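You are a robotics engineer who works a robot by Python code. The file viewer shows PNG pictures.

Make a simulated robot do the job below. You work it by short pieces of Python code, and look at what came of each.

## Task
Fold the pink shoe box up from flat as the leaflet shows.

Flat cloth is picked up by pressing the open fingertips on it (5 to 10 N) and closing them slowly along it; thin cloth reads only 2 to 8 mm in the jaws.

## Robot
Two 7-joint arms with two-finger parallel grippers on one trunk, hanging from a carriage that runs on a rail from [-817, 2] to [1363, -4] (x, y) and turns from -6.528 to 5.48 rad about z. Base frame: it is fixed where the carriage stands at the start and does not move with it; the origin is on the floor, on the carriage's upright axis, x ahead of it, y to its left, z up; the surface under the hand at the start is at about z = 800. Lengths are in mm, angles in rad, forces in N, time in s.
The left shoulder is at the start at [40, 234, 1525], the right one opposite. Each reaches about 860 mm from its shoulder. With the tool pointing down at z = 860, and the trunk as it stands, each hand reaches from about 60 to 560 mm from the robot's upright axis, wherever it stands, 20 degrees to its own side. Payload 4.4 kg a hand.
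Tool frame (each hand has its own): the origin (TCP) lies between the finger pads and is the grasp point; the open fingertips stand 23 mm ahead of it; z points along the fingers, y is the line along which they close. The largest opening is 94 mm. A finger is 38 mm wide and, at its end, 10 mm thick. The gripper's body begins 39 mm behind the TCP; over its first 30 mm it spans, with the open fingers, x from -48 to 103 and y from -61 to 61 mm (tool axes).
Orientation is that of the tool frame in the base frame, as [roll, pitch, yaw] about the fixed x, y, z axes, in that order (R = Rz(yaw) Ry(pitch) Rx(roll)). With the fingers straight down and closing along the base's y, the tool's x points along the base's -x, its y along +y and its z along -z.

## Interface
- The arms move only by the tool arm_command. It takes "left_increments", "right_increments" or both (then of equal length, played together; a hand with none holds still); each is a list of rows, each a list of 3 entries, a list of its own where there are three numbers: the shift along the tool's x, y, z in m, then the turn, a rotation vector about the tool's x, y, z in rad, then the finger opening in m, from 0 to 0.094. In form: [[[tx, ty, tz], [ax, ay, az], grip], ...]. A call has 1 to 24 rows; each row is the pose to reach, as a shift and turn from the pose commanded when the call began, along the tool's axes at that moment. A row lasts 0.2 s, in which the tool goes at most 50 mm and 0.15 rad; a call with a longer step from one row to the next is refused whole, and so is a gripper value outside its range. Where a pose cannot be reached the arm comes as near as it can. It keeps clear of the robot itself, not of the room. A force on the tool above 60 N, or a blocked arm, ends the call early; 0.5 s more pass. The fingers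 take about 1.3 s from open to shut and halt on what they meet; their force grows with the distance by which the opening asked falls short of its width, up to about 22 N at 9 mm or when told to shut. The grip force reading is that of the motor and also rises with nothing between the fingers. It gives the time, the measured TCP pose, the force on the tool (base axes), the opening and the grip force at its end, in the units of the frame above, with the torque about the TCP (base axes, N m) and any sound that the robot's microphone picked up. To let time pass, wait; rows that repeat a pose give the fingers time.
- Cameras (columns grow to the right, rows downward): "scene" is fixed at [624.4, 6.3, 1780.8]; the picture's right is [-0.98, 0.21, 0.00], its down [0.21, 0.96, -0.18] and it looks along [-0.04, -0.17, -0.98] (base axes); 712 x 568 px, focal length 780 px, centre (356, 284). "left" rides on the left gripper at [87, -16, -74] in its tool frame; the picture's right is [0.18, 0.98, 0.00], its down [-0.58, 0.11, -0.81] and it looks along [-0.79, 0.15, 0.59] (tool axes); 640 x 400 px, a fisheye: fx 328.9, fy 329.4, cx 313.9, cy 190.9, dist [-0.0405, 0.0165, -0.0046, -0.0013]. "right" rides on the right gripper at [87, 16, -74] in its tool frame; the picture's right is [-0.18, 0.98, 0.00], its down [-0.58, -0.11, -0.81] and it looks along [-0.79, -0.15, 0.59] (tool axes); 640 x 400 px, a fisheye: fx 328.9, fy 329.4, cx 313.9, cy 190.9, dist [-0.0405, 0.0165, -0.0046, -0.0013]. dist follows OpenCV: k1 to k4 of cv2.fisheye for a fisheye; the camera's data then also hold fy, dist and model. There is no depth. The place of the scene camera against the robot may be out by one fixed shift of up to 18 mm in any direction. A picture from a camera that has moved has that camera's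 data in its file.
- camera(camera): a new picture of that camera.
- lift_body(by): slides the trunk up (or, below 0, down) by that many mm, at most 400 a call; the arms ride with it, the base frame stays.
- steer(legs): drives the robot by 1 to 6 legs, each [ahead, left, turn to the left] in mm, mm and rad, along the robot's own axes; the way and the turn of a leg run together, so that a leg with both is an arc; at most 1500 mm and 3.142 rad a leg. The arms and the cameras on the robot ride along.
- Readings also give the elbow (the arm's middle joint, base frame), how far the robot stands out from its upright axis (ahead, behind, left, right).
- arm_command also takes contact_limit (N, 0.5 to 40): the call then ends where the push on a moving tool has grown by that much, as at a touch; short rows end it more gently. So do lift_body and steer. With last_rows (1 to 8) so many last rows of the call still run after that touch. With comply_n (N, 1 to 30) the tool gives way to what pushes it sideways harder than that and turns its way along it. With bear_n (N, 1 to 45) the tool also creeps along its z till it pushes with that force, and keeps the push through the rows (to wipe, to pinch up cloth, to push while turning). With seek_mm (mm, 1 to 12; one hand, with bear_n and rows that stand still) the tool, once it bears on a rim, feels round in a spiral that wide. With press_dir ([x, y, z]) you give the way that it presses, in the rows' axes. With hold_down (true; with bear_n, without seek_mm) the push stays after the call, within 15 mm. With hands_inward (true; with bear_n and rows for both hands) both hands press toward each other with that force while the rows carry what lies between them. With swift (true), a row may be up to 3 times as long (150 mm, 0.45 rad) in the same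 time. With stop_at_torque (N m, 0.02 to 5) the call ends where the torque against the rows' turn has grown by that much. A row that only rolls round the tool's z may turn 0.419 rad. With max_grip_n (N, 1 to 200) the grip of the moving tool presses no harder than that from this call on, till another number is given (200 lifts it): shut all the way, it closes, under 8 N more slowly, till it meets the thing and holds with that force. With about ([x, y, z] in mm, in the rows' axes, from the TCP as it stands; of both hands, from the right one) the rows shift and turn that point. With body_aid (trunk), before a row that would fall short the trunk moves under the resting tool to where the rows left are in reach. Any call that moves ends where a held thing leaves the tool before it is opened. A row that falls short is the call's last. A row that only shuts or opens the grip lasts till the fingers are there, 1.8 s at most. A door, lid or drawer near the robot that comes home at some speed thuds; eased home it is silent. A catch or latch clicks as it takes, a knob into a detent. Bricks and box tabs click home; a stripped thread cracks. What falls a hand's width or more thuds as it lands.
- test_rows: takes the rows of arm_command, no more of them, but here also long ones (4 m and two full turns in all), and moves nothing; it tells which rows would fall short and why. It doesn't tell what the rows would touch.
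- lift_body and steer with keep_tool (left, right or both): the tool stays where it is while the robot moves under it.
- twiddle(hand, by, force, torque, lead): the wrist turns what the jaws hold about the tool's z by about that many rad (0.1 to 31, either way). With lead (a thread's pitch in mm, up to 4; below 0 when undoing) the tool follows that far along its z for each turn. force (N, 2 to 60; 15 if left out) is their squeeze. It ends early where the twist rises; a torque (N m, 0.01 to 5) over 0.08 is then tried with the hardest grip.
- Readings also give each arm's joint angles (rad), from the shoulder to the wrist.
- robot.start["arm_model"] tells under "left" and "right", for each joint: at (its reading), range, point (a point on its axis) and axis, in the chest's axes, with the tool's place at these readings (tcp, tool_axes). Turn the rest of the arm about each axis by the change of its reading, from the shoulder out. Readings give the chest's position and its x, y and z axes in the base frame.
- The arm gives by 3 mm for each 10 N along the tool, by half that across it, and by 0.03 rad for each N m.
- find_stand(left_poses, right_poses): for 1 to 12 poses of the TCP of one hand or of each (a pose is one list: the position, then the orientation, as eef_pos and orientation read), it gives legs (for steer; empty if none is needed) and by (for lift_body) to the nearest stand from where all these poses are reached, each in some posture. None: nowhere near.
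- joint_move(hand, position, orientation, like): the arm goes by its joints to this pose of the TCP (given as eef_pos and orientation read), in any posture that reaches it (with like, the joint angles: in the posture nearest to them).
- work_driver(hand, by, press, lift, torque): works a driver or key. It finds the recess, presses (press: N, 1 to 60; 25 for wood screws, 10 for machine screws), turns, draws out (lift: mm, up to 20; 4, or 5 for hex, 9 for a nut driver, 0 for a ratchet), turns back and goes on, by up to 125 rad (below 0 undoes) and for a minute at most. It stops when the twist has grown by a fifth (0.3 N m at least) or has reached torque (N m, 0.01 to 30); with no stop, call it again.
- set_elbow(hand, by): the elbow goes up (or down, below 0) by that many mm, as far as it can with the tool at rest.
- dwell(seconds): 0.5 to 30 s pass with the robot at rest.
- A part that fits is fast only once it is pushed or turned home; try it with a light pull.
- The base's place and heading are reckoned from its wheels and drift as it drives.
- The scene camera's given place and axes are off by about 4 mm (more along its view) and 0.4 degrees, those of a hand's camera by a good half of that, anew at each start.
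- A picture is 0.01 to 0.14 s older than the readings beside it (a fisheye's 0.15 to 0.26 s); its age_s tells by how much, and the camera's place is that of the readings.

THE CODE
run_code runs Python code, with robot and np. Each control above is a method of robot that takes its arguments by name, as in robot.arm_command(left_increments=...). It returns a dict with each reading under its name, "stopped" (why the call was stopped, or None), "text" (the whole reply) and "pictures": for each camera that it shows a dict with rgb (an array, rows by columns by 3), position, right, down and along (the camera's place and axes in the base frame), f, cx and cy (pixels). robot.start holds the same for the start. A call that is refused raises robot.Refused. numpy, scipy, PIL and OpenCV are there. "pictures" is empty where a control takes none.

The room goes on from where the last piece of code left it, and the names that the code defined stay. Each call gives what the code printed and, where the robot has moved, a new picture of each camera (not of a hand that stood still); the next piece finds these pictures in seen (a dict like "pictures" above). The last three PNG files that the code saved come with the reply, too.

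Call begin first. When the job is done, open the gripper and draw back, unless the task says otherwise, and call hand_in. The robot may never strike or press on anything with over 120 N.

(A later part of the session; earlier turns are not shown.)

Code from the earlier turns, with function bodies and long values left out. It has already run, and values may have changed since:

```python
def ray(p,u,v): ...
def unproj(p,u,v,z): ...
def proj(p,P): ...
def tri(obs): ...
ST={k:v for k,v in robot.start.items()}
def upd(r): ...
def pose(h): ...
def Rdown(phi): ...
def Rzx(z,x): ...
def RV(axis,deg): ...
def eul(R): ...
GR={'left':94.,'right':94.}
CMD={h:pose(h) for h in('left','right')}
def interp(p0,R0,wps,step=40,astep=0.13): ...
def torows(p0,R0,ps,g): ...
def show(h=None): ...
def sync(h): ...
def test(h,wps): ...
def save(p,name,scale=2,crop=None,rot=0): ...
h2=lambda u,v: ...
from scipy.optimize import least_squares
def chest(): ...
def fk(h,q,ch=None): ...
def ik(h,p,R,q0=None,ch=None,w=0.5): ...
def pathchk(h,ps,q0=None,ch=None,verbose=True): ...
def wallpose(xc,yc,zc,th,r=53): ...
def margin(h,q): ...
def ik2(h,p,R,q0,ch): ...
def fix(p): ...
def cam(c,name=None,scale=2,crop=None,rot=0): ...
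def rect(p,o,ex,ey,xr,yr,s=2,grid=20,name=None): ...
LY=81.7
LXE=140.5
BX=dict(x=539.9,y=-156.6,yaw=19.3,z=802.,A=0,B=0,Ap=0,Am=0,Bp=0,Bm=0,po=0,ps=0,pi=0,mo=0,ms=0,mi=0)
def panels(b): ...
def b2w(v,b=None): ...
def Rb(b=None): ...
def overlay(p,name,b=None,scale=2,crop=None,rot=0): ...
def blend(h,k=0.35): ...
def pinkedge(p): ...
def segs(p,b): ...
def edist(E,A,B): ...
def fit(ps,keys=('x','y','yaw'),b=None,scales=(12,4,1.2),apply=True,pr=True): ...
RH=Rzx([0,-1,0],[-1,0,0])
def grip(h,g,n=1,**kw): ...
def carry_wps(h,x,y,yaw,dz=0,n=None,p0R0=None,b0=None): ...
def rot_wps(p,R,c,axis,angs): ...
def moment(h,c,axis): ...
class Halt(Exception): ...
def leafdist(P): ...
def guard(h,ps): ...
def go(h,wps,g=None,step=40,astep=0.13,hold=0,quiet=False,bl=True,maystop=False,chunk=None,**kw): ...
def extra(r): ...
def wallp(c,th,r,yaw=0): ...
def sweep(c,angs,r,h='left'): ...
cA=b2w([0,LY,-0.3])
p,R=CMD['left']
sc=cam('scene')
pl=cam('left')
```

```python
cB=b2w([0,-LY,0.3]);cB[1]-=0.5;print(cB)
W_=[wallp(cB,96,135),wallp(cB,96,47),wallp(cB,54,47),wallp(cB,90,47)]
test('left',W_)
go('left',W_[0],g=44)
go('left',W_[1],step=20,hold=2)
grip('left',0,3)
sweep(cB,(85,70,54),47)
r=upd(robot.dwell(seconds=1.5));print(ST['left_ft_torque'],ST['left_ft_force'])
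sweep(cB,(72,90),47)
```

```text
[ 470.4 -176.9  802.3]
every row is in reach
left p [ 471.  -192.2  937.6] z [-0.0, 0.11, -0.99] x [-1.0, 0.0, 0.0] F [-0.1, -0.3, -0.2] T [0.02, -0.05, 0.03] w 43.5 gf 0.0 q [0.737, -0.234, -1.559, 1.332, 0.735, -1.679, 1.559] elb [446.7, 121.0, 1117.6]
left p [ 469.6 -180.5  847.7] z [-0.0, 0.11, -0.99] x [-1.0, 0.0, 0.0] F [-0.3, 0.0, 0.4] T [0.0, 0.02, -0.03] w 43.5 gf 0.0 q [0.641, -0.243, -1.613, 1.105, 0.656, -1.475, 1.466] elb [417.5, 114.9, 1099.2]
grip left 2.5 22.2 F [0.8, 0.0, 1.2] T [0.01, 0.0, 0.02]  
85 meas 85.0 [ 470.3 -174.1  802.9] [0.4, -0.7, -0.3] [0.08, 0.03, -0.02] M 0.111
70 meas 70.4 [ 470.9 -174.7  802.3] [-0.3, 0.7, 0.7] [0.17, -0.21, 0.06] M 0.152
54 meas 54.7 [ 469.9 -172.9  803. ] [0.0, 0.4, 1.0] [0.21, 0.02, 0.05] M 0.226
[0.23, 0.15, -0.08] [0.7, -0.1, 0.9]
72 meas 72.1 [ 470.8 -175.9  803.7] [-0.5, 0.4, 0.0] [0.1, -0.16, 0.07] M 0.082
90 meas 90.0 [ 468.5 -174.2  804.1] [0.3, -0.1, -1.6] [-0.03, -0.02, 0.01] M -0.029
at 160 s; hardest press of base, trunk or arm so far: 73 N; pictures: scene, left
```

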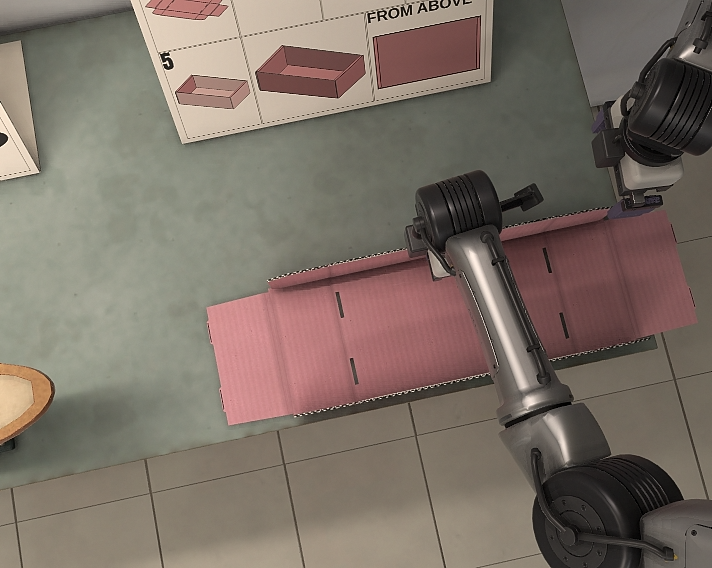

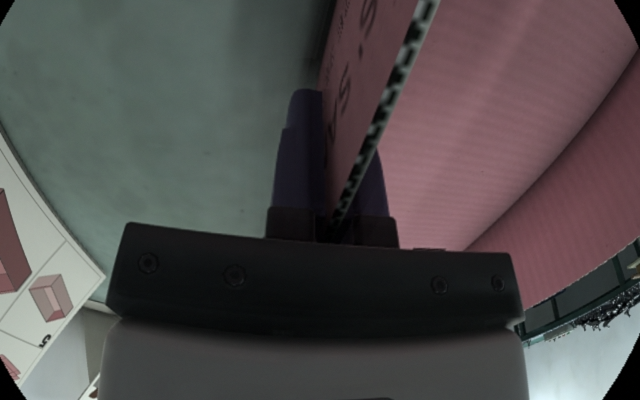

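```python
p,R=CMD['left']
go('left',(p+[0,0,-1],R),bl=False,quiet=True)
grip('left',40,2)
go('left',[(p+[0,0,80],R),(np.array([570,-13,935.]),Rdown(180))],step=30)
BX.update(B=90)
sc=cam('scene');fit(sc,keys=('x','y','yaw','A','B'));overlay(sc,'a.png')
def ear_pose(name,e,flip,r=50,z=48,b=None):
    b=b or BX;sy=1 if name[0]=='A' else -1;sx=1 if name[1]=='p' else -1
    ang=(0 if sx>0 else 180)-sx*sy*e
    d=np.array([np.cos(np.radians(ang)),np.sin(np.radians(ang)),0])
    lean=z/np.tan(np.radians(b[name[0]]))
    return b2w(np.array([sx*LXE,sy*(LY+lean),z])+d*r,b),Rdown(ang+b['yaw']+(180 if flip else 0))
up=np.array([0,0,70.])
pB=[ear_pose('Bm',e,True) for e in(0,45,90,126)]
path=[(np.array([270,-190,930.]),Rdown(270)),(pB[0][0]+up,pB[0][1])]+pB
test('right',path);o=pathchk('right',path)
pA=[ear_pose('Am',e,False) for e in(0,45,90,126)]
o=pathchk('right',[(pA[0][0]+up,pA[0][1])]+pA,q0=o[-1][0])
```

```text
grip left 40.5 0.1 F [0.8, -0.3, -0.1] T [0.01, -0.02, 0.0]  
left p [570.4 -11.3 938.3] z [-0.0, -0.0, -1.0] x [-1.0, -0.0, 0.0] F [0.3, -0.5, 0.1] T [0.0, 0.0, -0.01] w 40.5 gf 0.0 q [0.812, 0.262, -1.447, 1.646, 0.84, -1.531, 1.353] elb [474.6, 301.7, 1133.7]
{'x': 470.9, 'y': -95.5, 'yaw': 0.3, 'A': 140.7, 'B': 92.2} inl 877 / 1050
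right hand would fall short: row 2, 3 (row 2: the arm would meet the robot's body; short by 0.0 mm and 0.105 rad; another posture of the arm reaches the last pose; with body_aid the robot looks for a place from which the rows are in reach)
[ 270. -190.  930.] [-0.14, 0.87, -1.16, 2.44, 0.17, -1.57, -0.26] err 0.0 elb [ 180. -503. 1123.]
[ 281. -176.  920.] [0.27, 0.87, -1.6, 2.39, 0.25, -1.52, -1.57] err 0.0 elb [ 274. -500. 1128.]
[ 281. -176.  850.] [0.24, 0.82, -1.62, 2.17, 0.21, -1.35, -1.59] err 0.0 elb [ 269. -487. 1114.]
[ 295. -141.  850.] [0.06, 0.71, -1.36, 2.14, 0.19, -1.45, -0.98] err 0.0 elb [ 229. -454. 1081.]
[ 331. -126.  850.] [-0.09, 0.59, -1.07, 2.09, 0.19, -1.53, -0.43] err 0.0 elb [ 191. -418. 1058.]
[ 360. -136.  850.] [-0.2, 0.49, -0.83, 2.06, 0.17, -1.56, -0.03] err 0.0 elb [ 158. -390. 1046.]
[280. -73. 920.] [-0.57, 0.17, -0.71, 2.28, -0.25, -1.74, 0.64] err 0.0 elb [  25. -277. 1058.]
[280. -73. 850.] [-0.55, 0.18, -0.68, 2.07, -0.21, -1.53, 0.67] err 0.0 elb [  32. -282. 1055.]
[ 295. -109.  850.] [-0.36, 0.43, -0.85, 2.1, -0.01, -1.55, 0.14] err 0.0 elb [ 101. -369. 1050.]
[ 330. -123.  850.] [-0.11, 0.57, -1.05, 2.09, 0.17, -1.53, -0.45] err 0.0 elb [ 185. -413. 1055.]
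[ 360. -114.  850.] [0.1, 0.59, -1.22, 2.04, 0.29, -1.52, -0.96] err 0.0 elb [ 249. -417. 1060.]
at 164 s; hardest press of base, trunk or arm so far: 73 N; pictures: scene, left, a.png
```

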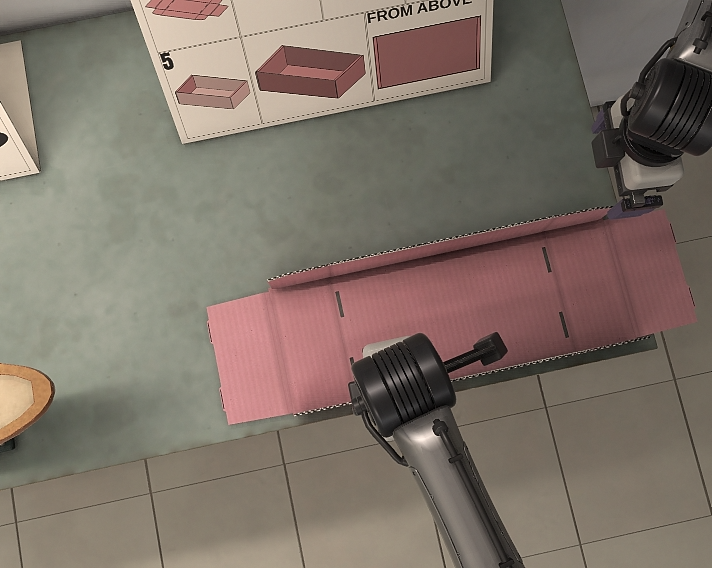

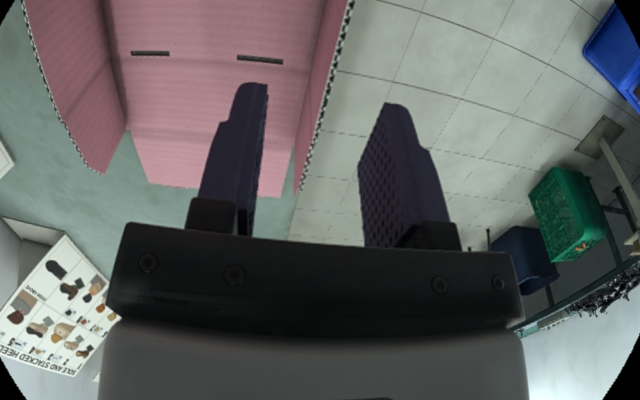

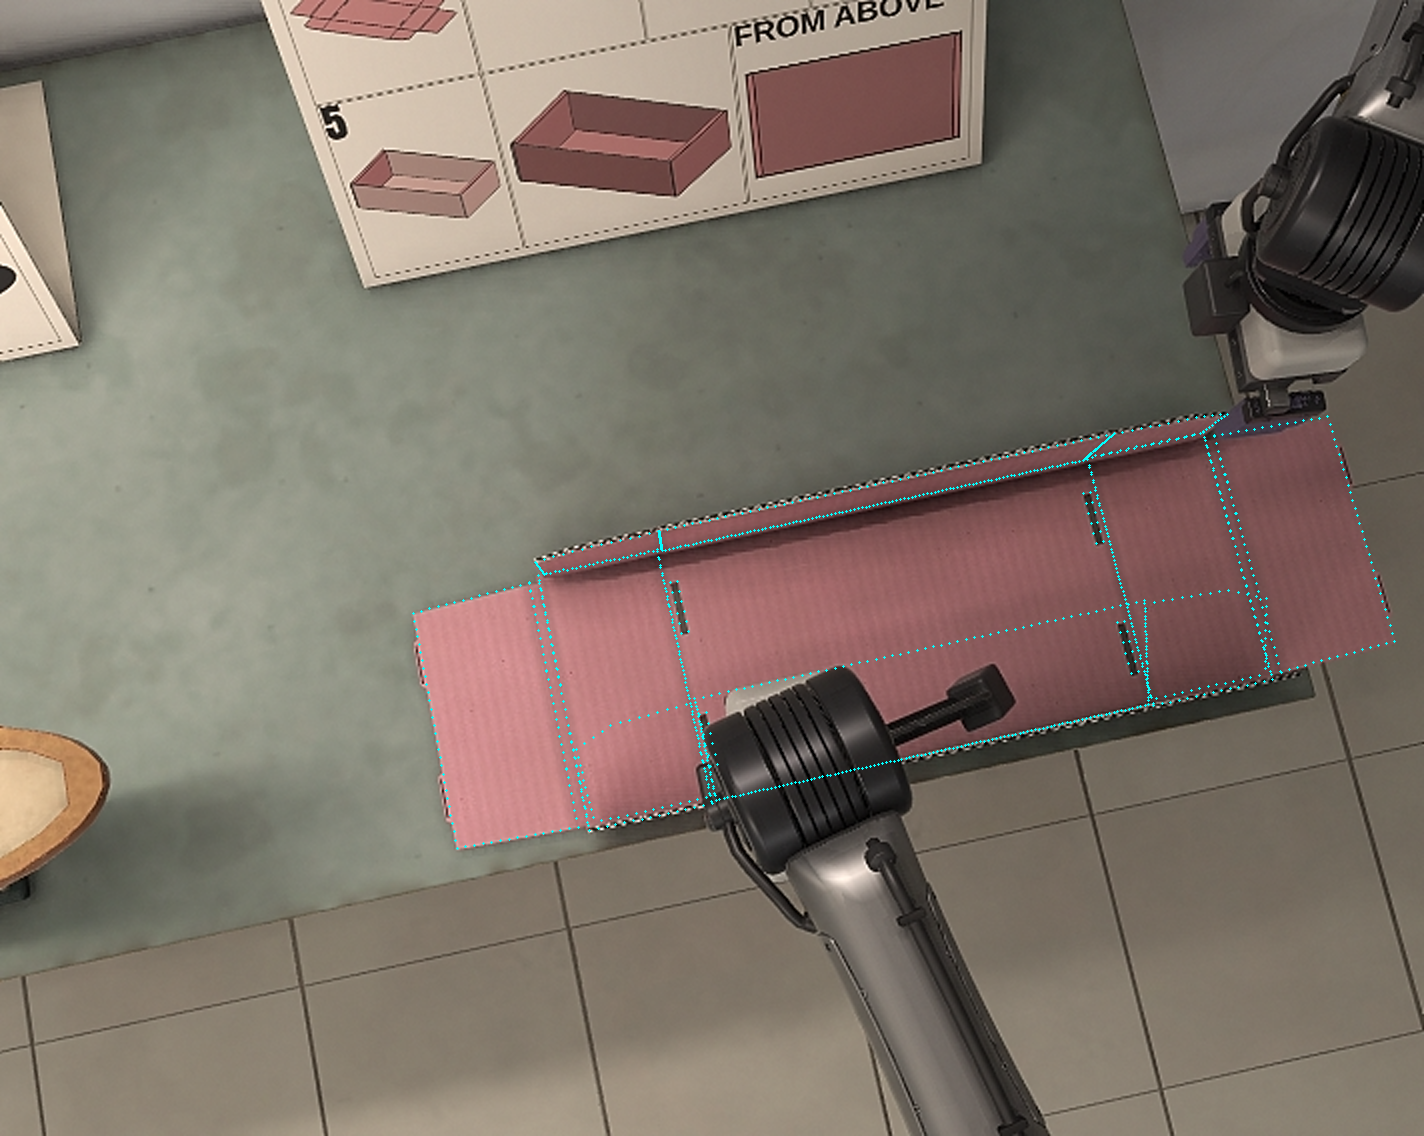

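```python
BX.update(A=89,B=90.5)
def fit(ps,keys=('x','y','yaw'),b=None,scales=(4,1.2),apply=True,pr=True,lim=14):
    b=dict(b or BX);ps=ps if isinstance(ps,list) else [ps];Es=[pinkedge(p) for p in ps]
    x0=np.array([b[k] for k in keys],float)
    for fs in scales:
        E2=[E[edist(E,*segs(p,b))<fs*3+3] for E,p in zip(Es,ps)]
        def f(x):
            bb=dict(b);bb.update(zip(keys,x))
            return np.r_[np.concatenate([edist(E,*segs(p,bb)) for E,p in zip(E2,ps)]),0.1*(x-x0)]
        s=least_squares(f,np.clip([b[k] for k in keys],x0-lim+1e-3,x0+lim-1e-3),loss='cauchy',f_scale=fs,max_nfev=30,bounds=(x0-lim,x0+lim))
        b.update(zip(keys,map(float,s.x)))
    if pr: print({k:round(b[k],1) for k in keys},'inl',int((s.fun<1.5).sum()),'/',len(s.fun))
    if apply: BX.update(b)
    return b
fit(cam('scene'))
ph=b2w([100,LY,48])
go('left',(ph,Rdown(180+BX['yaw'])),step=20,hold=2)
grip('left',0,3)
fit(cam('scene'))
pB=[ear_pose('Bm',e,False) for e in(0,30,60,90,110,126)]
path=[(pB[0][0]+up,pB[0][1])]+pB
test('right',path);o=pathchk('right',path)
```

```text
{'x': 470.9, 'y': -94.1, 'yaw': 0.2} inl 879 / 996
left p [569.1 -11.1 850.3] z [-0.0, -0.0, -1.0] x [-1.0, -0.0, 0.0] F [0.5, 0.8, 0.6] T [0.02, -0.01, 0.02] w 40.5 gf 0.0 q [0.731, 0.208, -1.504, 1.408, 0.77, -1.342, 1.271] elb [458.5, 280.2, 1106.7]
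grip left 2.5 22.1 F [0.3, 0.5, 0.0] T [0.04, 0.02, -0.04]  
{'x': 471.0, 'y': -93.3, 'yaw': 0.2} inl 1015 / 1282
every row is in reach
[ 281. -175.  920.] [-0.44, 0.64, -0.77, 2.39, 0.09, -1.63, 0.96] err 0.0 elb [  91. -441. 1093.]
[ 281. -175.  850.] [-0.43, 0.61, -0.79, 2.17, 0.07, -1.44, 0.94] err 0.0 elb [  92. -432. 1086.]
[ 287. -150.  850.] [-0.52, 0.42, -0.64, 2.15, -0.01, -1.49, 1.27] err 0.0 elb [  53. -371. 1069.]
[ 306. -132.  850.] [-0.57, 0.22, -0.5, 2.12, -0.1, -1.52, 1.59] err 0.0 elb [  30. -301. 1059.]
[ 331. -125.  850.] [-0.58, 0.02, -0.35, 2.09, -0.17, -1.53, 1.88] err 0.0 elb [  24. -231. 1055.]
[ 348. -128.  850.] [-0.57, -0.1, -0.25, 2.07, -0.22, -1.53, 2.08] err 0.0 elb [  29. -188. 1056.]
[ 360. -134.  850.] [-0.56, -0.2, -0.16, 2.06, -0.25, -1.52, 2.24] err 0.0 elb [  37. -156. 1058.]
at 168 s; hardest press of base, trunk or arm so far: 73 N; pictures: scene, left
```

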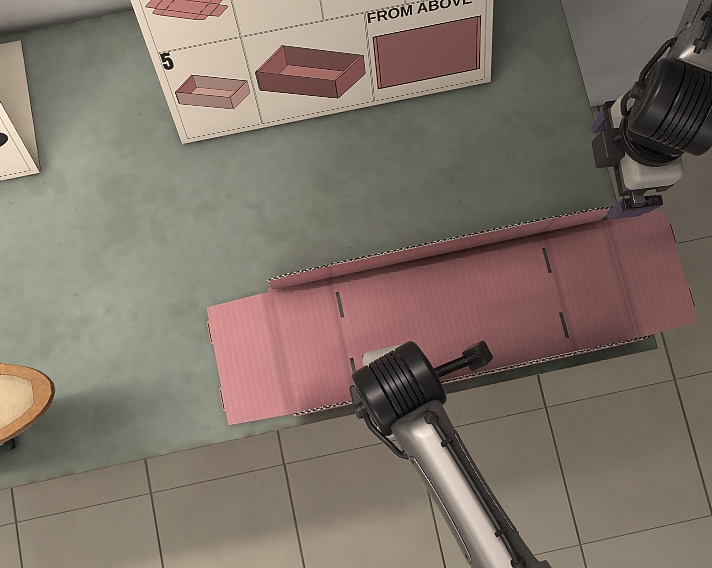

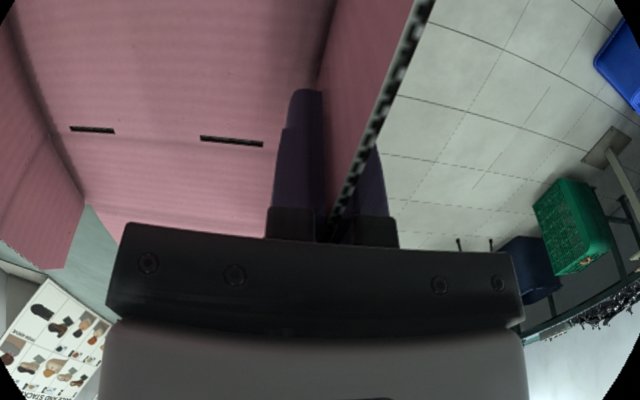

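```python
go('right',(pB[0][0]+up,pB[0][1]),g=40,step=20,hold=3)
pr=cam('right');overlay(pr,'a.png');fit(pr,keys=('x','y','B'),apply=False)
```

```text
right p [ 282.9 -174.5  921.2] z [0.0, -0.0, -1.0] x [-1.0, -0.0, -0.0] F [0.3, 0.9, -0.2] T [0.0, -0.01, 0.0] w 40.0 gf 0.1 q [-0.44, 0.641, -0.768, 2.396, 0.094, -1.641, 0.951] elb [91.9, -437.6, 1090.1]
{'x': 471.6, 'y': -94.3, 'B': 92.6} inl 440 / 532
at 169 s; hardest press of base, trunk or arm so far: 73 N; pictures: scene, right, a.png
```

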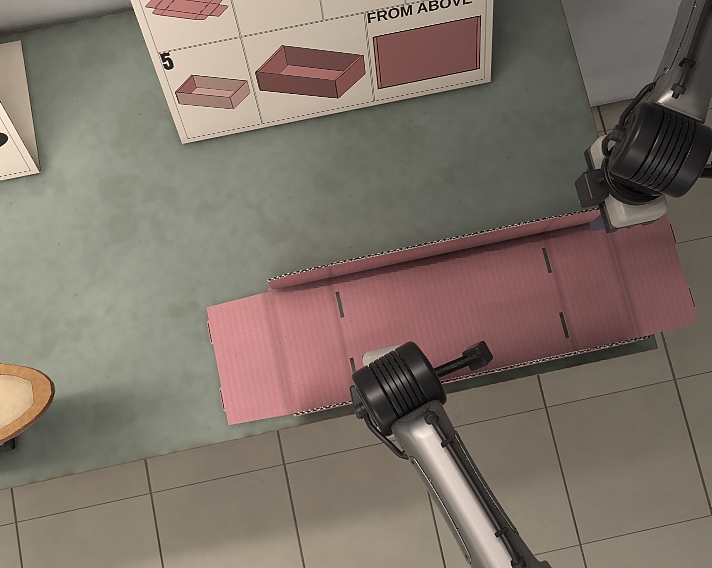

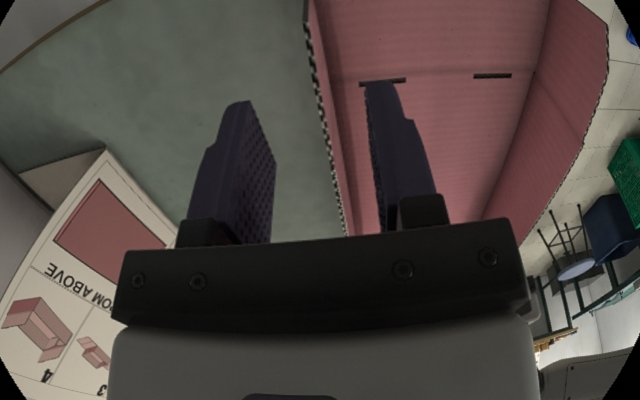

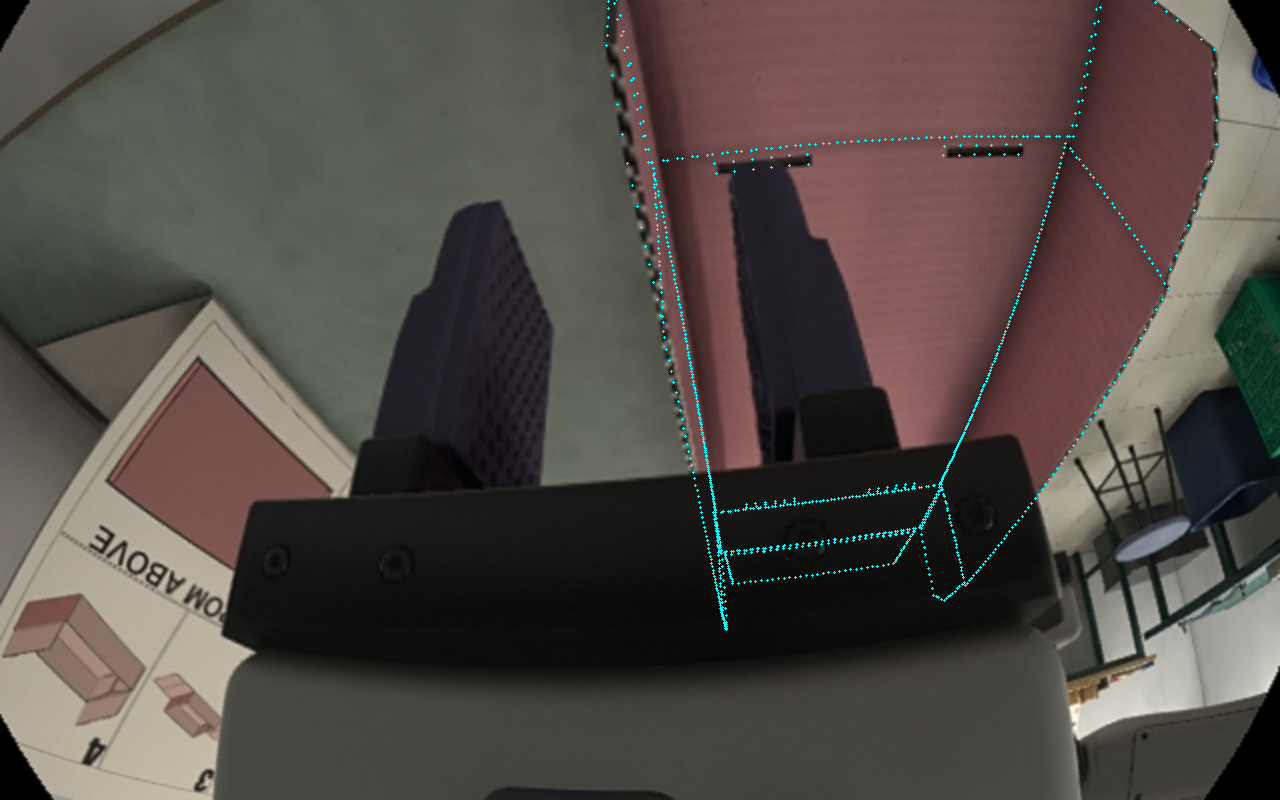

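```python
def rep(tag):
    print(tag,'R',pose('right')[0],ST['right_ft_force'],ST['right_ft_torque'],'L',pose('left')[0],ST['left_ft_force'],ST['left_ft_torque'],'elb',ST['right_elbow'])
def ear_fold(h,name,flip,stops,e0=0,r=50,lim=12):
    e=e0
    for s in stops:
        n=int(max(1,np.ceil(abs(s-e)/4)))
        go(h,[ear_pose(name,a,flip,r) for a in np.linspace(e,s,n+1)[1:]],astep=0.08,bl=False,hold=2,quiet=True)
        e=s;rep(s)
        if np.linalg.norm(ST[h+'_ft_force'])>lim: raise Halt('force')
go('right',ear_pose('Bm',0,False),step=20,hold=2)
grip('right',0,3)
ear_fold('right','Bm',False,(30,60,90,110,126,90))
grip('right',24,2)
p,R=CMD['right']
go('right',(p+[0,0,70],R),step=25)
```

```text
right p [ 279.8 -175.6  849.7] z [0.0, -0.0, -1.0] x [-1.0, -0.0, -0.0] F [0.1, -0.7, 0.5] T [-0.01, 0.0, 0.0] w 40.0 gf 0.0 q [-0.442, 0.609, -0.78, 2.169, 0.068, -1.435, 0.93] elb [90.3, -431.0, 1089.6]
grip right 2.6 21.9 F [0.3, 0.8, 0.3] T [0.02, 0.02, 0.03]  
30 R [ 287.5 -150.6  848.7] [0.4, 1.2, 0.0] [0.1, 0.0, 0.12] L [568.8 -11.5 850.3] [-0.5, -0.8, 0.5] [-0.09, -0.01, 0.09] elb [53.5, -373.4, 1071.0]
60 R [ 304.9 -131.   849.9] [-0.1, 0.7, 0.0] [0.02, 0.03, 0.08] L [569.1 -11.2 850.3] [0.3, -0.7, -0.2] [-0.06, -0.01, 0.1] elb [30.8, -301.3, 1057.3]
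90 R [ 329.  -125.5  848.7] [0.4, 2.5, 3.3] [-0.02, 0.02, 0.06] L [568.8 -11.3 850.3] [-1.0, -0.5, -0.2] [-0.08, -0.01, 0.12] elb [25.3, -231.9, 1053.5]
110 R [ 348.8 -127.7  849. ] [2.7, 1.6, 0.3] [0.08, -0.05, 0.05] L [568.7 -11.5 850.3] [-1.0, -1.5, -0.2] [-0.11, 0.01, 0.07] elb [30.4, -186.3, 1058.0]
126 R [ 360.6 -133.6  848.5] [2.7, 1.5, 0.4] [0.09, 0.02, 0.05] L [568.7 -11.5 850.3] [-2.5, -3.0, -0.3] [-0.11, -0.02, 0.11] elb [38.6, -173.4, 1055.0]
90 R [ 330.9 -124.2  849.1] [1.4, 1.8, 1.5] [0.07, 0.02, 0.07] L [568.8 -11.3 850.3] [-1.6, -0.9, 0.3] [-0.07, -0.06, 0.06] elb [30.3, -251.0, 1054.4]
grip right 23.4 0.1 F [0.3, -0.4, -1.0] T [-0.02, 0.0, 0.0]  
right p [ 330.  -124.1  919.6] z [-0.0, -0.01, -1.0] x [-0.01, 1.0, -0.01] F [0.6, 0.3, 0.3] T [-0.02, 0.0, 0.0] w 23.4 gf 0.1 q [-0.567, 0.056, -0.426, 2.299, -0.187, -1.754, 1.922] elb [30.5, -241.2, 1051.5]
at 185 s; hardest press of base, trunk or arm so far: 73 N; pictures: scene, right
```

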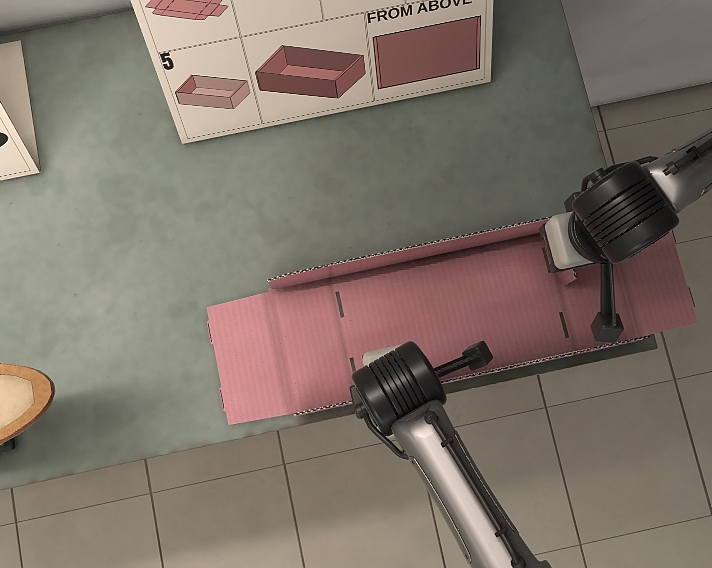

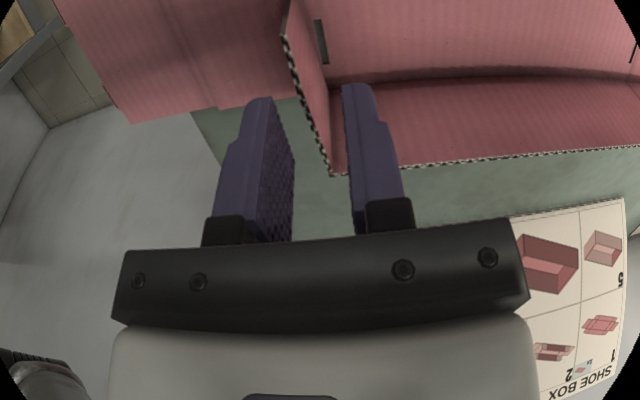

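```python
BX.update(Bm=88)
pr=cam('right');b=fit(pr,keys=('x','y','B','Bm'),apply=False);overlay(pr,'a.png',b=b)
BX['Bm']=b['Bm']
pA=[ear_pose('Am',e,False) for e in(0,30,60,90,110,130)]
path=[(pA[0][0]+up,pA[0][1])]+pA
test('right',path);o=pathchk('right',path)
```

```text
{'x': 471.1, 'y': -94.2, 'B': 91.2, 'Bm': 84.5} inl 509 / 810
right hand would fall short: row 6, 7 (row 6: the arm would meet the robot's body; short by 5.0 mm and 1.658 rad; another posture of the arm reaches the last pose; with body_aid the robot looks for a place from which the rows are in reach)
[280. -11. 920.] [-0.26, 0.23, -1.08, 2.18, -0.12, -1.85, 1.05] err 0.0 elb [ 126. -293. 1022.]
[280. -11. 850.] [-0.25, 0.25, -1.07, 1.97, -0.1, -1.63, 1.07] err 0.0 elb [ 127. -300. 1023.]
[287. -36. 850.] [-0.11, 0.37, -1.2, 2.01, 0.03, -1.62, 0.7] err 0.0 elb [ 176. -344. 1026.]
[305. -55. 850.] [0.05, 0.46, -1.33, 2.03, 0.16, -1.59, 0.3] err 0.0 elb [ 231. -372. 1036.]
[330. -61. 850.] [0.23, 0.49, -1.46, 2.01, 0.28, -1.55, -0.11] err 0.0 elb [ 286. -383. 1049.]
[347. -58. 850.] [0.34, 0.48, -1.55, 1.99, 0.35, -1.52, -0.4] err 0.0 elb [ 323. -381. 1059.]
[362. -49. 850.] [0.45, 0.46, -1.64, 1.96, 0.43, -1.48, -0.68] err 0.0 elb [ 357. -371. 1069.]
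at 185 s; hardest press of base, trunk or arm so far: 73 N; pictures: scene, a.png
```

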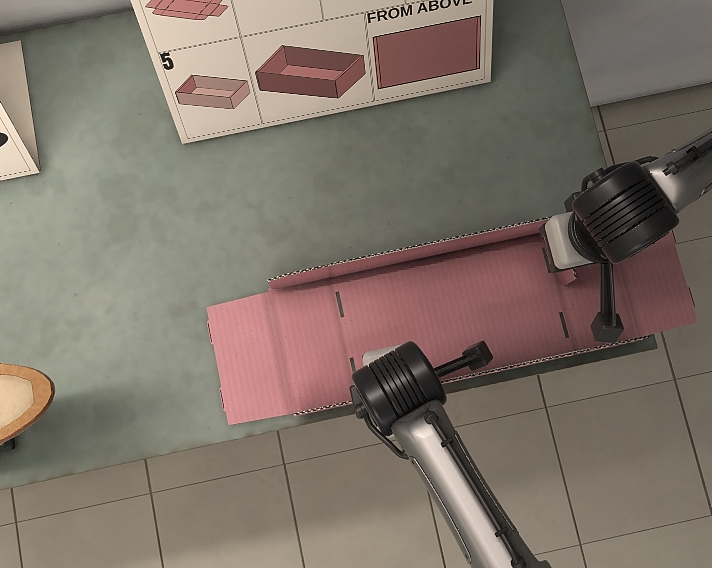

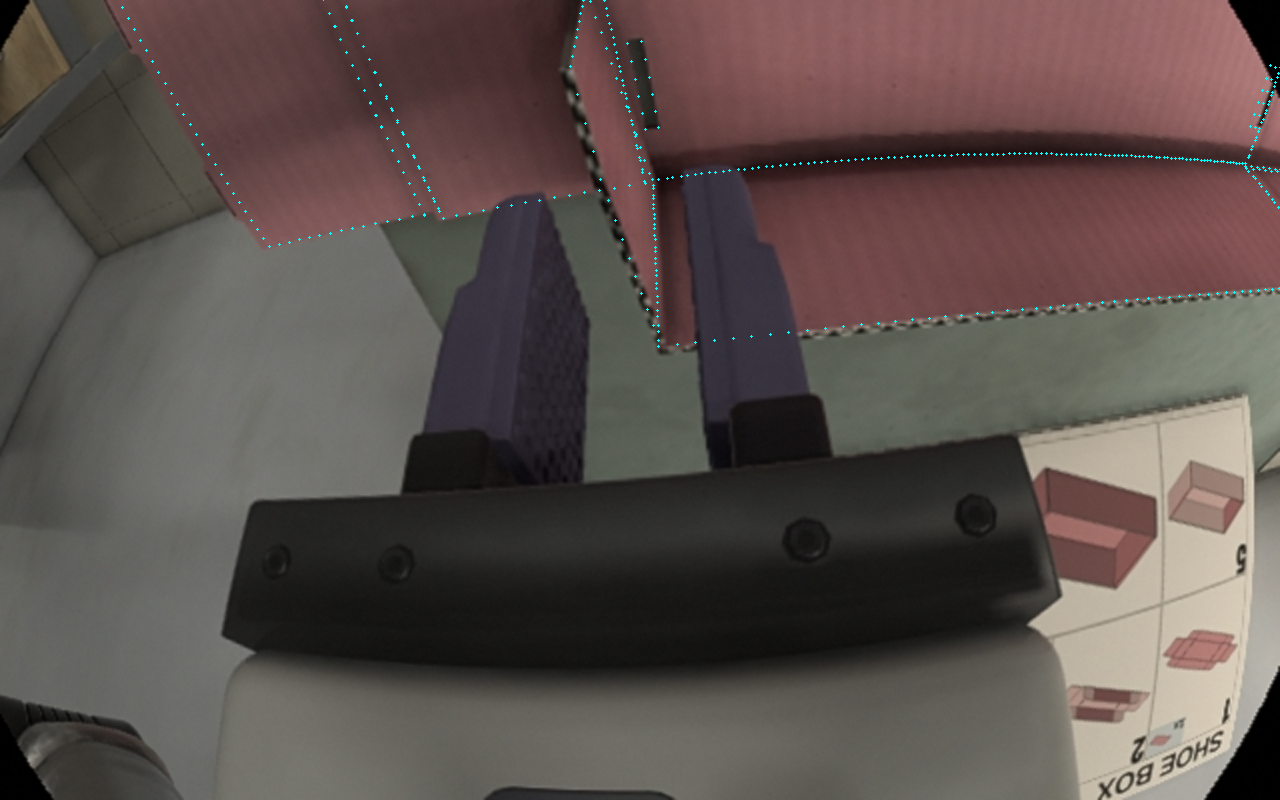

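```python
def test(h,wps):
    if isinstance(wps,tuple): wps=[wps]
    p0,R0=pose(h);rows=torows(p0,R0,[(np.array(p,float),R) for p,R in wps],GR[h]);prev=np.zeros(3)
    for row in rows:
        v=np.array(row[1]);n=np.linalg.norm(v)
        if n>1e-6:
            v2=v*(1-2*np.pi/n)
            if np.linalg.norm(v2-prev)<np.linalg.norm(v-prev): v=v2
        row[1]=list(map(float,v));prev=v
    r=robot.test_rows(**{h+'_increments':rows});print(r['text']);return r
go('right',ear_pose('Bm',87,False),step=20,hold=2,quiet=True)
grip('right',0,3)
ear_fold('right','Bm',False,(115,133,90),e0=87)
grip('right',24,2)
p,R=CMD['right']
go('right',(p+[0,0,70],R),step=25)
BX.update(Bm=90)
pr=cam('right');b=fit(pr,keys=('x','y','B','Bm'),apply=False);overlay(pr,'a.png',b=b);BX['Bm']=b['Bm']
pA=[ear_pose('Am',e,False) for e in(0,30,60,90,110,133)]
test('right',[(pA[0][0]+up,pA[0][1])]+pA)
```

```text
grip right 2.7 21.8 F [-1.7, 0.2, 0.1] T [0.0, -0.04, -0.06]  
115 R [ 352.2 -129.8  850.6] [0.2, 1.1, 2.4] [-0.14, 0.03, 0.02] L [569.4 -11.1 850.3] [1.5, -0.4, 0.3] [0.02, -0.01, 0.09] elb [32.9, -196.8, 1053.2]
133 R [ 365.3 -138.9  849.5] [-0.8, 0.4, 0.5] [-0.03, -0.06, 0.05] L [569.1 -11.2 850.3] [1.5, 0.5, -0.3] [-0.04, -0.04, 0.08] elb [43.7, -172.9, 1052.2]
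90 R [ 331.  -126.   850.2] [-0.9, -0.5, 0.7] [-0.02, -0.04, -0.01] L [569.  -11.  850.3] [0.4, 0.0, -0.5] [-0.04, -0.05, 0.03] elb [34.6, -258.5, 1047.1]
grip right 23.7 0.1 F [0.1, 0.5, -0.1] T [0.0, -0.03, 0.04]  
right p [ 333.4 -124.9  920.2] z [0.0, 0.0, -1.0] x [-0.0, 1.0, 0.0] F [0.6, 0.1, -1.1] T [-0.02, 0.02, 0.04] w 23.7 gf 0.0 q [-0.548, 0.089, -0.443, 2.302, -0.159, -1.761, 1.96] elb [35.6, -252.6, 1050.3]
{'x': 468.0, 'y': -93.4, 'B': 91.7, 'Bm': 92.4} inl 557 / 807
every row is in reach
at 196 s; hardest press of base, trunk or arm so far: 73 N; pictures: scene, a.png
```

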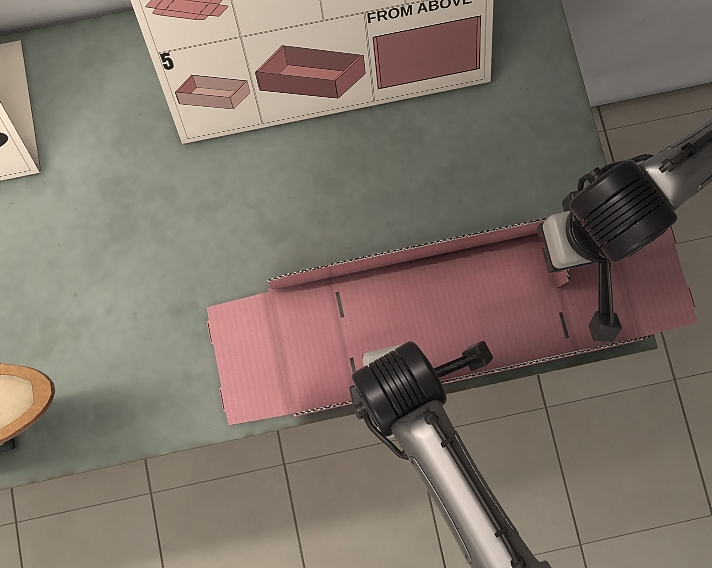

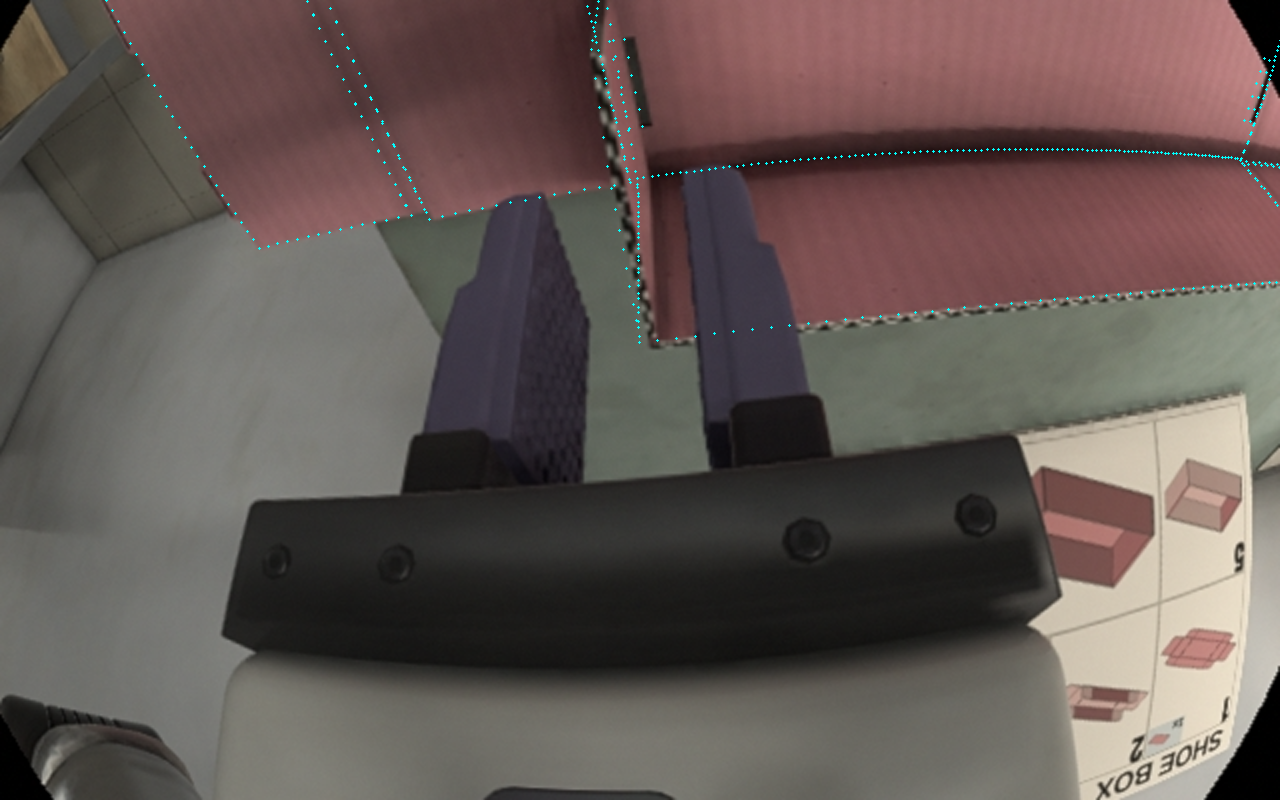

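```python
def do_ear(h,name,flip,over=132):
    p0,R0=ear_pose(name,0,flip)
    go(h,(p0+up,R0),g=40,step=25,hold=2,chunk=6,quiet=True)
    go(h,(p0,R0),step=20,hold=2)
    grip(h,0,3)
    ear_fold(h,name,flip,(45,90,115,over,90))
    grip(h,24,2)
    p,R=CMD[h]
    go(h,(p+up,R),step=25)
    BX[name]=90
    pc=cam(h);b=fit(pc,keys=('x','y',name[0],name),apply=False);overlay(pc,'a.png',b=b)
BX['Bm']=91
do_ear('right','Am',False)
```

```text
right p [281.3 -12.4 847.1] z [0.0, 0.0, -1.0] x [-1.0, -0.01, -0.0] F [0.0, 0.3, 0.0] T [0.01, -0.01, 0.02] w 40.4 gf 0.0 q [-0.218, 0.265, -1.107, 1.96, -0.082, -1.623, 1.115] elb [140.1, -306.9, 1022.9]
grip right 2.5 22.2 F [-0.7, 0.1, 0.1] T [-0.07, 0.02, -0.03]  
45 R [295.7 -46.6 848.5] [2.7, 0.1, -0.8] [-0.05, 0.2, -0.12] L [568.8 -11.1 850.8] [-1.9, 0.4, 1.3] [0.01, 0.07, 0.01] elb [216.6, -363.7, 1033.7]
90 R [330.1 -61.8 847.9] [3.6, 0.1, -3.6] [-0.24, 0.23, -0.19] L [568.9 -11.1 850.6] [-2.9, 0.5, 2.9] [0.12, 0.23, 0.05] elb [297.5, -383.8, 1053.0]
115 R [351.8 -57.8 847.9] [2.0, 0.7, -1.6] [-0.21, 0.07, -0.17] L [569.1 -11.2 850.5] [-2.6, 0.5, 2.5] [0.08, 0.2, 0.13] elb [342.9, -378.8, 1065.7]
132 R [364.1 -48.9 848.6] [0.3, -0.2, -1.8] [-0.13, 0.0, -0.06] L [569.4 -10.6 850.5] [0.6, 0.5, 3.1] [0.03, 0.24, 0.09] elb [371.2, -367.3, 1074.8]
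90 R [330.8 -61.4 848.1] [-0.6, 0.6, -0.3] [-0.22, 0.06, 0.0] L [570.1 -11.  850.5] [-0.9, -1.2, 2.8] [0.1, 0.18, 0.07] elb [300.5, -382.4, 1053.3]
grip right 23.4 0.0 F [-0.2, -0.2, -0.3] T [0.02, 0.0, 0.0]  
right p [328.8 -59.7 920. ] z [-0.0, -0.0, -1.0] x [0.0, -1.0, -0.0] F [0.1, 0.1, 0.1] T [-0.01, -0.02, 0.0] w 23.4 gf 0.0 q [0.298, 0.496, -1.475, 2.217, 0.351, -1.738, -0.031] elb [308.9, -384.5, 1056.9]
{'x': 470.6, 'y': -92.6, 'A': 91.9, 'Am': 89.8} inl 548 / 904
at 217 s; hardest press of base, trunk or arm so far: 73 N; pictures: scene, right, a.png
```

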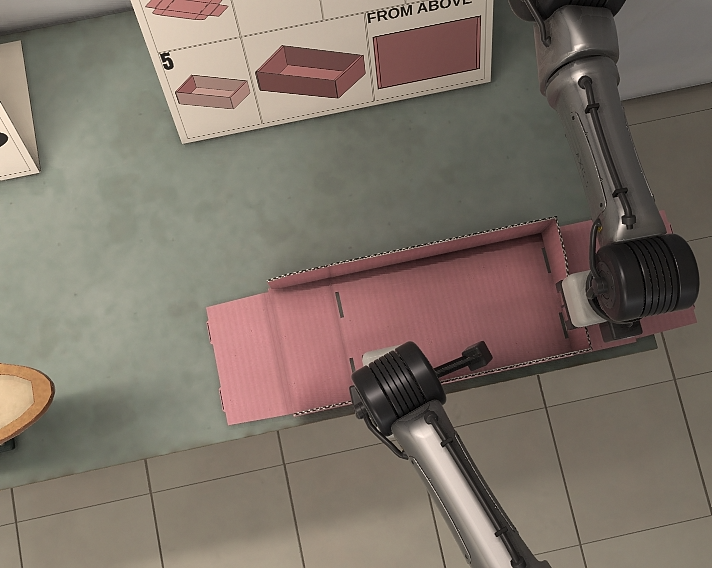

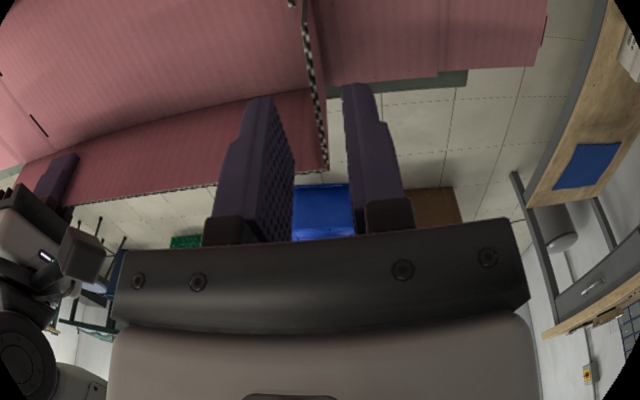

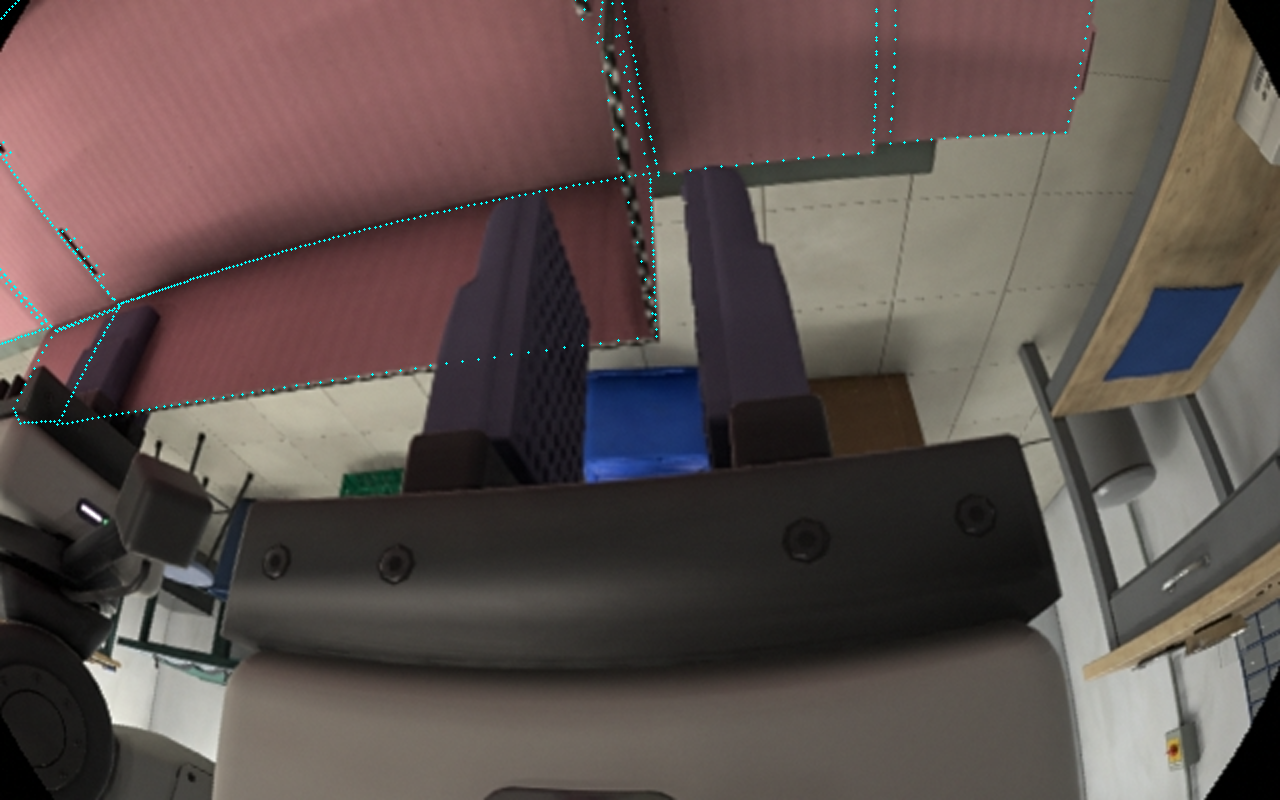

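```python
BX['Am']=90
pB=[ear_pose('Bp',e,True) for e in(0,30,60,90,110,133)]
path=[(np.array([400,-175,925.]),Rdown(215)),(np.array([520,-185,925.]),Rdown(185)),(pB[0][0]+up,pB[0][1])]
test('right',path+pB)
go('right',path,g=40,step=30,chunk=3)
grip('left',40,2)
p,R=CMD['left']
ph=b2w([-90,LY,48])
go('left',[(p+up,R),(ph+up,R)],step=30,hold=1)
fit(cam('scene'));ph=b2w([-90,LY,48])
go('left',(ph,Rdown(180+BX['yaw'])),step=20,hold=2)
grip('left',0,3)
sc=cam('scene');fit(sc);overlay(sc,'a.png')
pr=cam('right');overlay(pr,'b.png');fit(pr,keys=('x','y','B'),apply=False)
```

```text
every row is in reach
right p [ 662.9 -175.1  919.4] z [0.0, -0.0, -1.0] x [-1.0, -0.01, -0.0] F [0.1, 0.3, -0.1] T [-0.02, 0.01, -0.01] w 40.7 gf 0.1 q [0.513, 0.419, -0.794, 1.525, 0.642, -1.625, 0.679] elb [398.9, -366.2, 1090.0]
grip left 40.2 0.0 F [-0.3, 0.4, 0.2] T [0.02, 0.02, 0.01]  
left p [381.9 -14.7 918.4] z [-0.0, 0.0, -1.0] x [-1.0, -0.0, 0.0] F [0.0, 0.5, 0.0] T [-0.02, -0.02, 0.02] w 40.2 gf 0.0 q [0.586, 0.29, -1.637, 2.011, 0.571, -1.669, 1.709] elb [407.1, 309.3, 1076.2]
{'x': 471.5, 'y': -93.6, 'yaw': 0.2} inl 872 / 1265
left p [382.1  -9.8 851.5] z [-0.0, 0.0, -1.0] x [-1.0, 0.0, 0.0] F [0.2, 0.8, -0.2] T [-0.02, 0.03, -0.03] w 40.2 gf 0.0 q [0.539, 0.291, -1.684, 1.831, 0.506, -1.494, 1.651] elb [392.6, 309.6, 1068.1]
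grip left 2.7 22.2 F [-0.7, -0.3, -0.7] T [-0.01, 0.03, -0.01]  
{'x': 471.3, 'y': -91.7, 'yaw': 0.2} inl 832 / 1267
{'x': 474.0, 'y': -92.2, 'B': 91.2} inl 383 / 537
at 230 s; hardest press of base, trunk or arm so far: 73 N; pictures: scene, right, left, a.png, b.png
```

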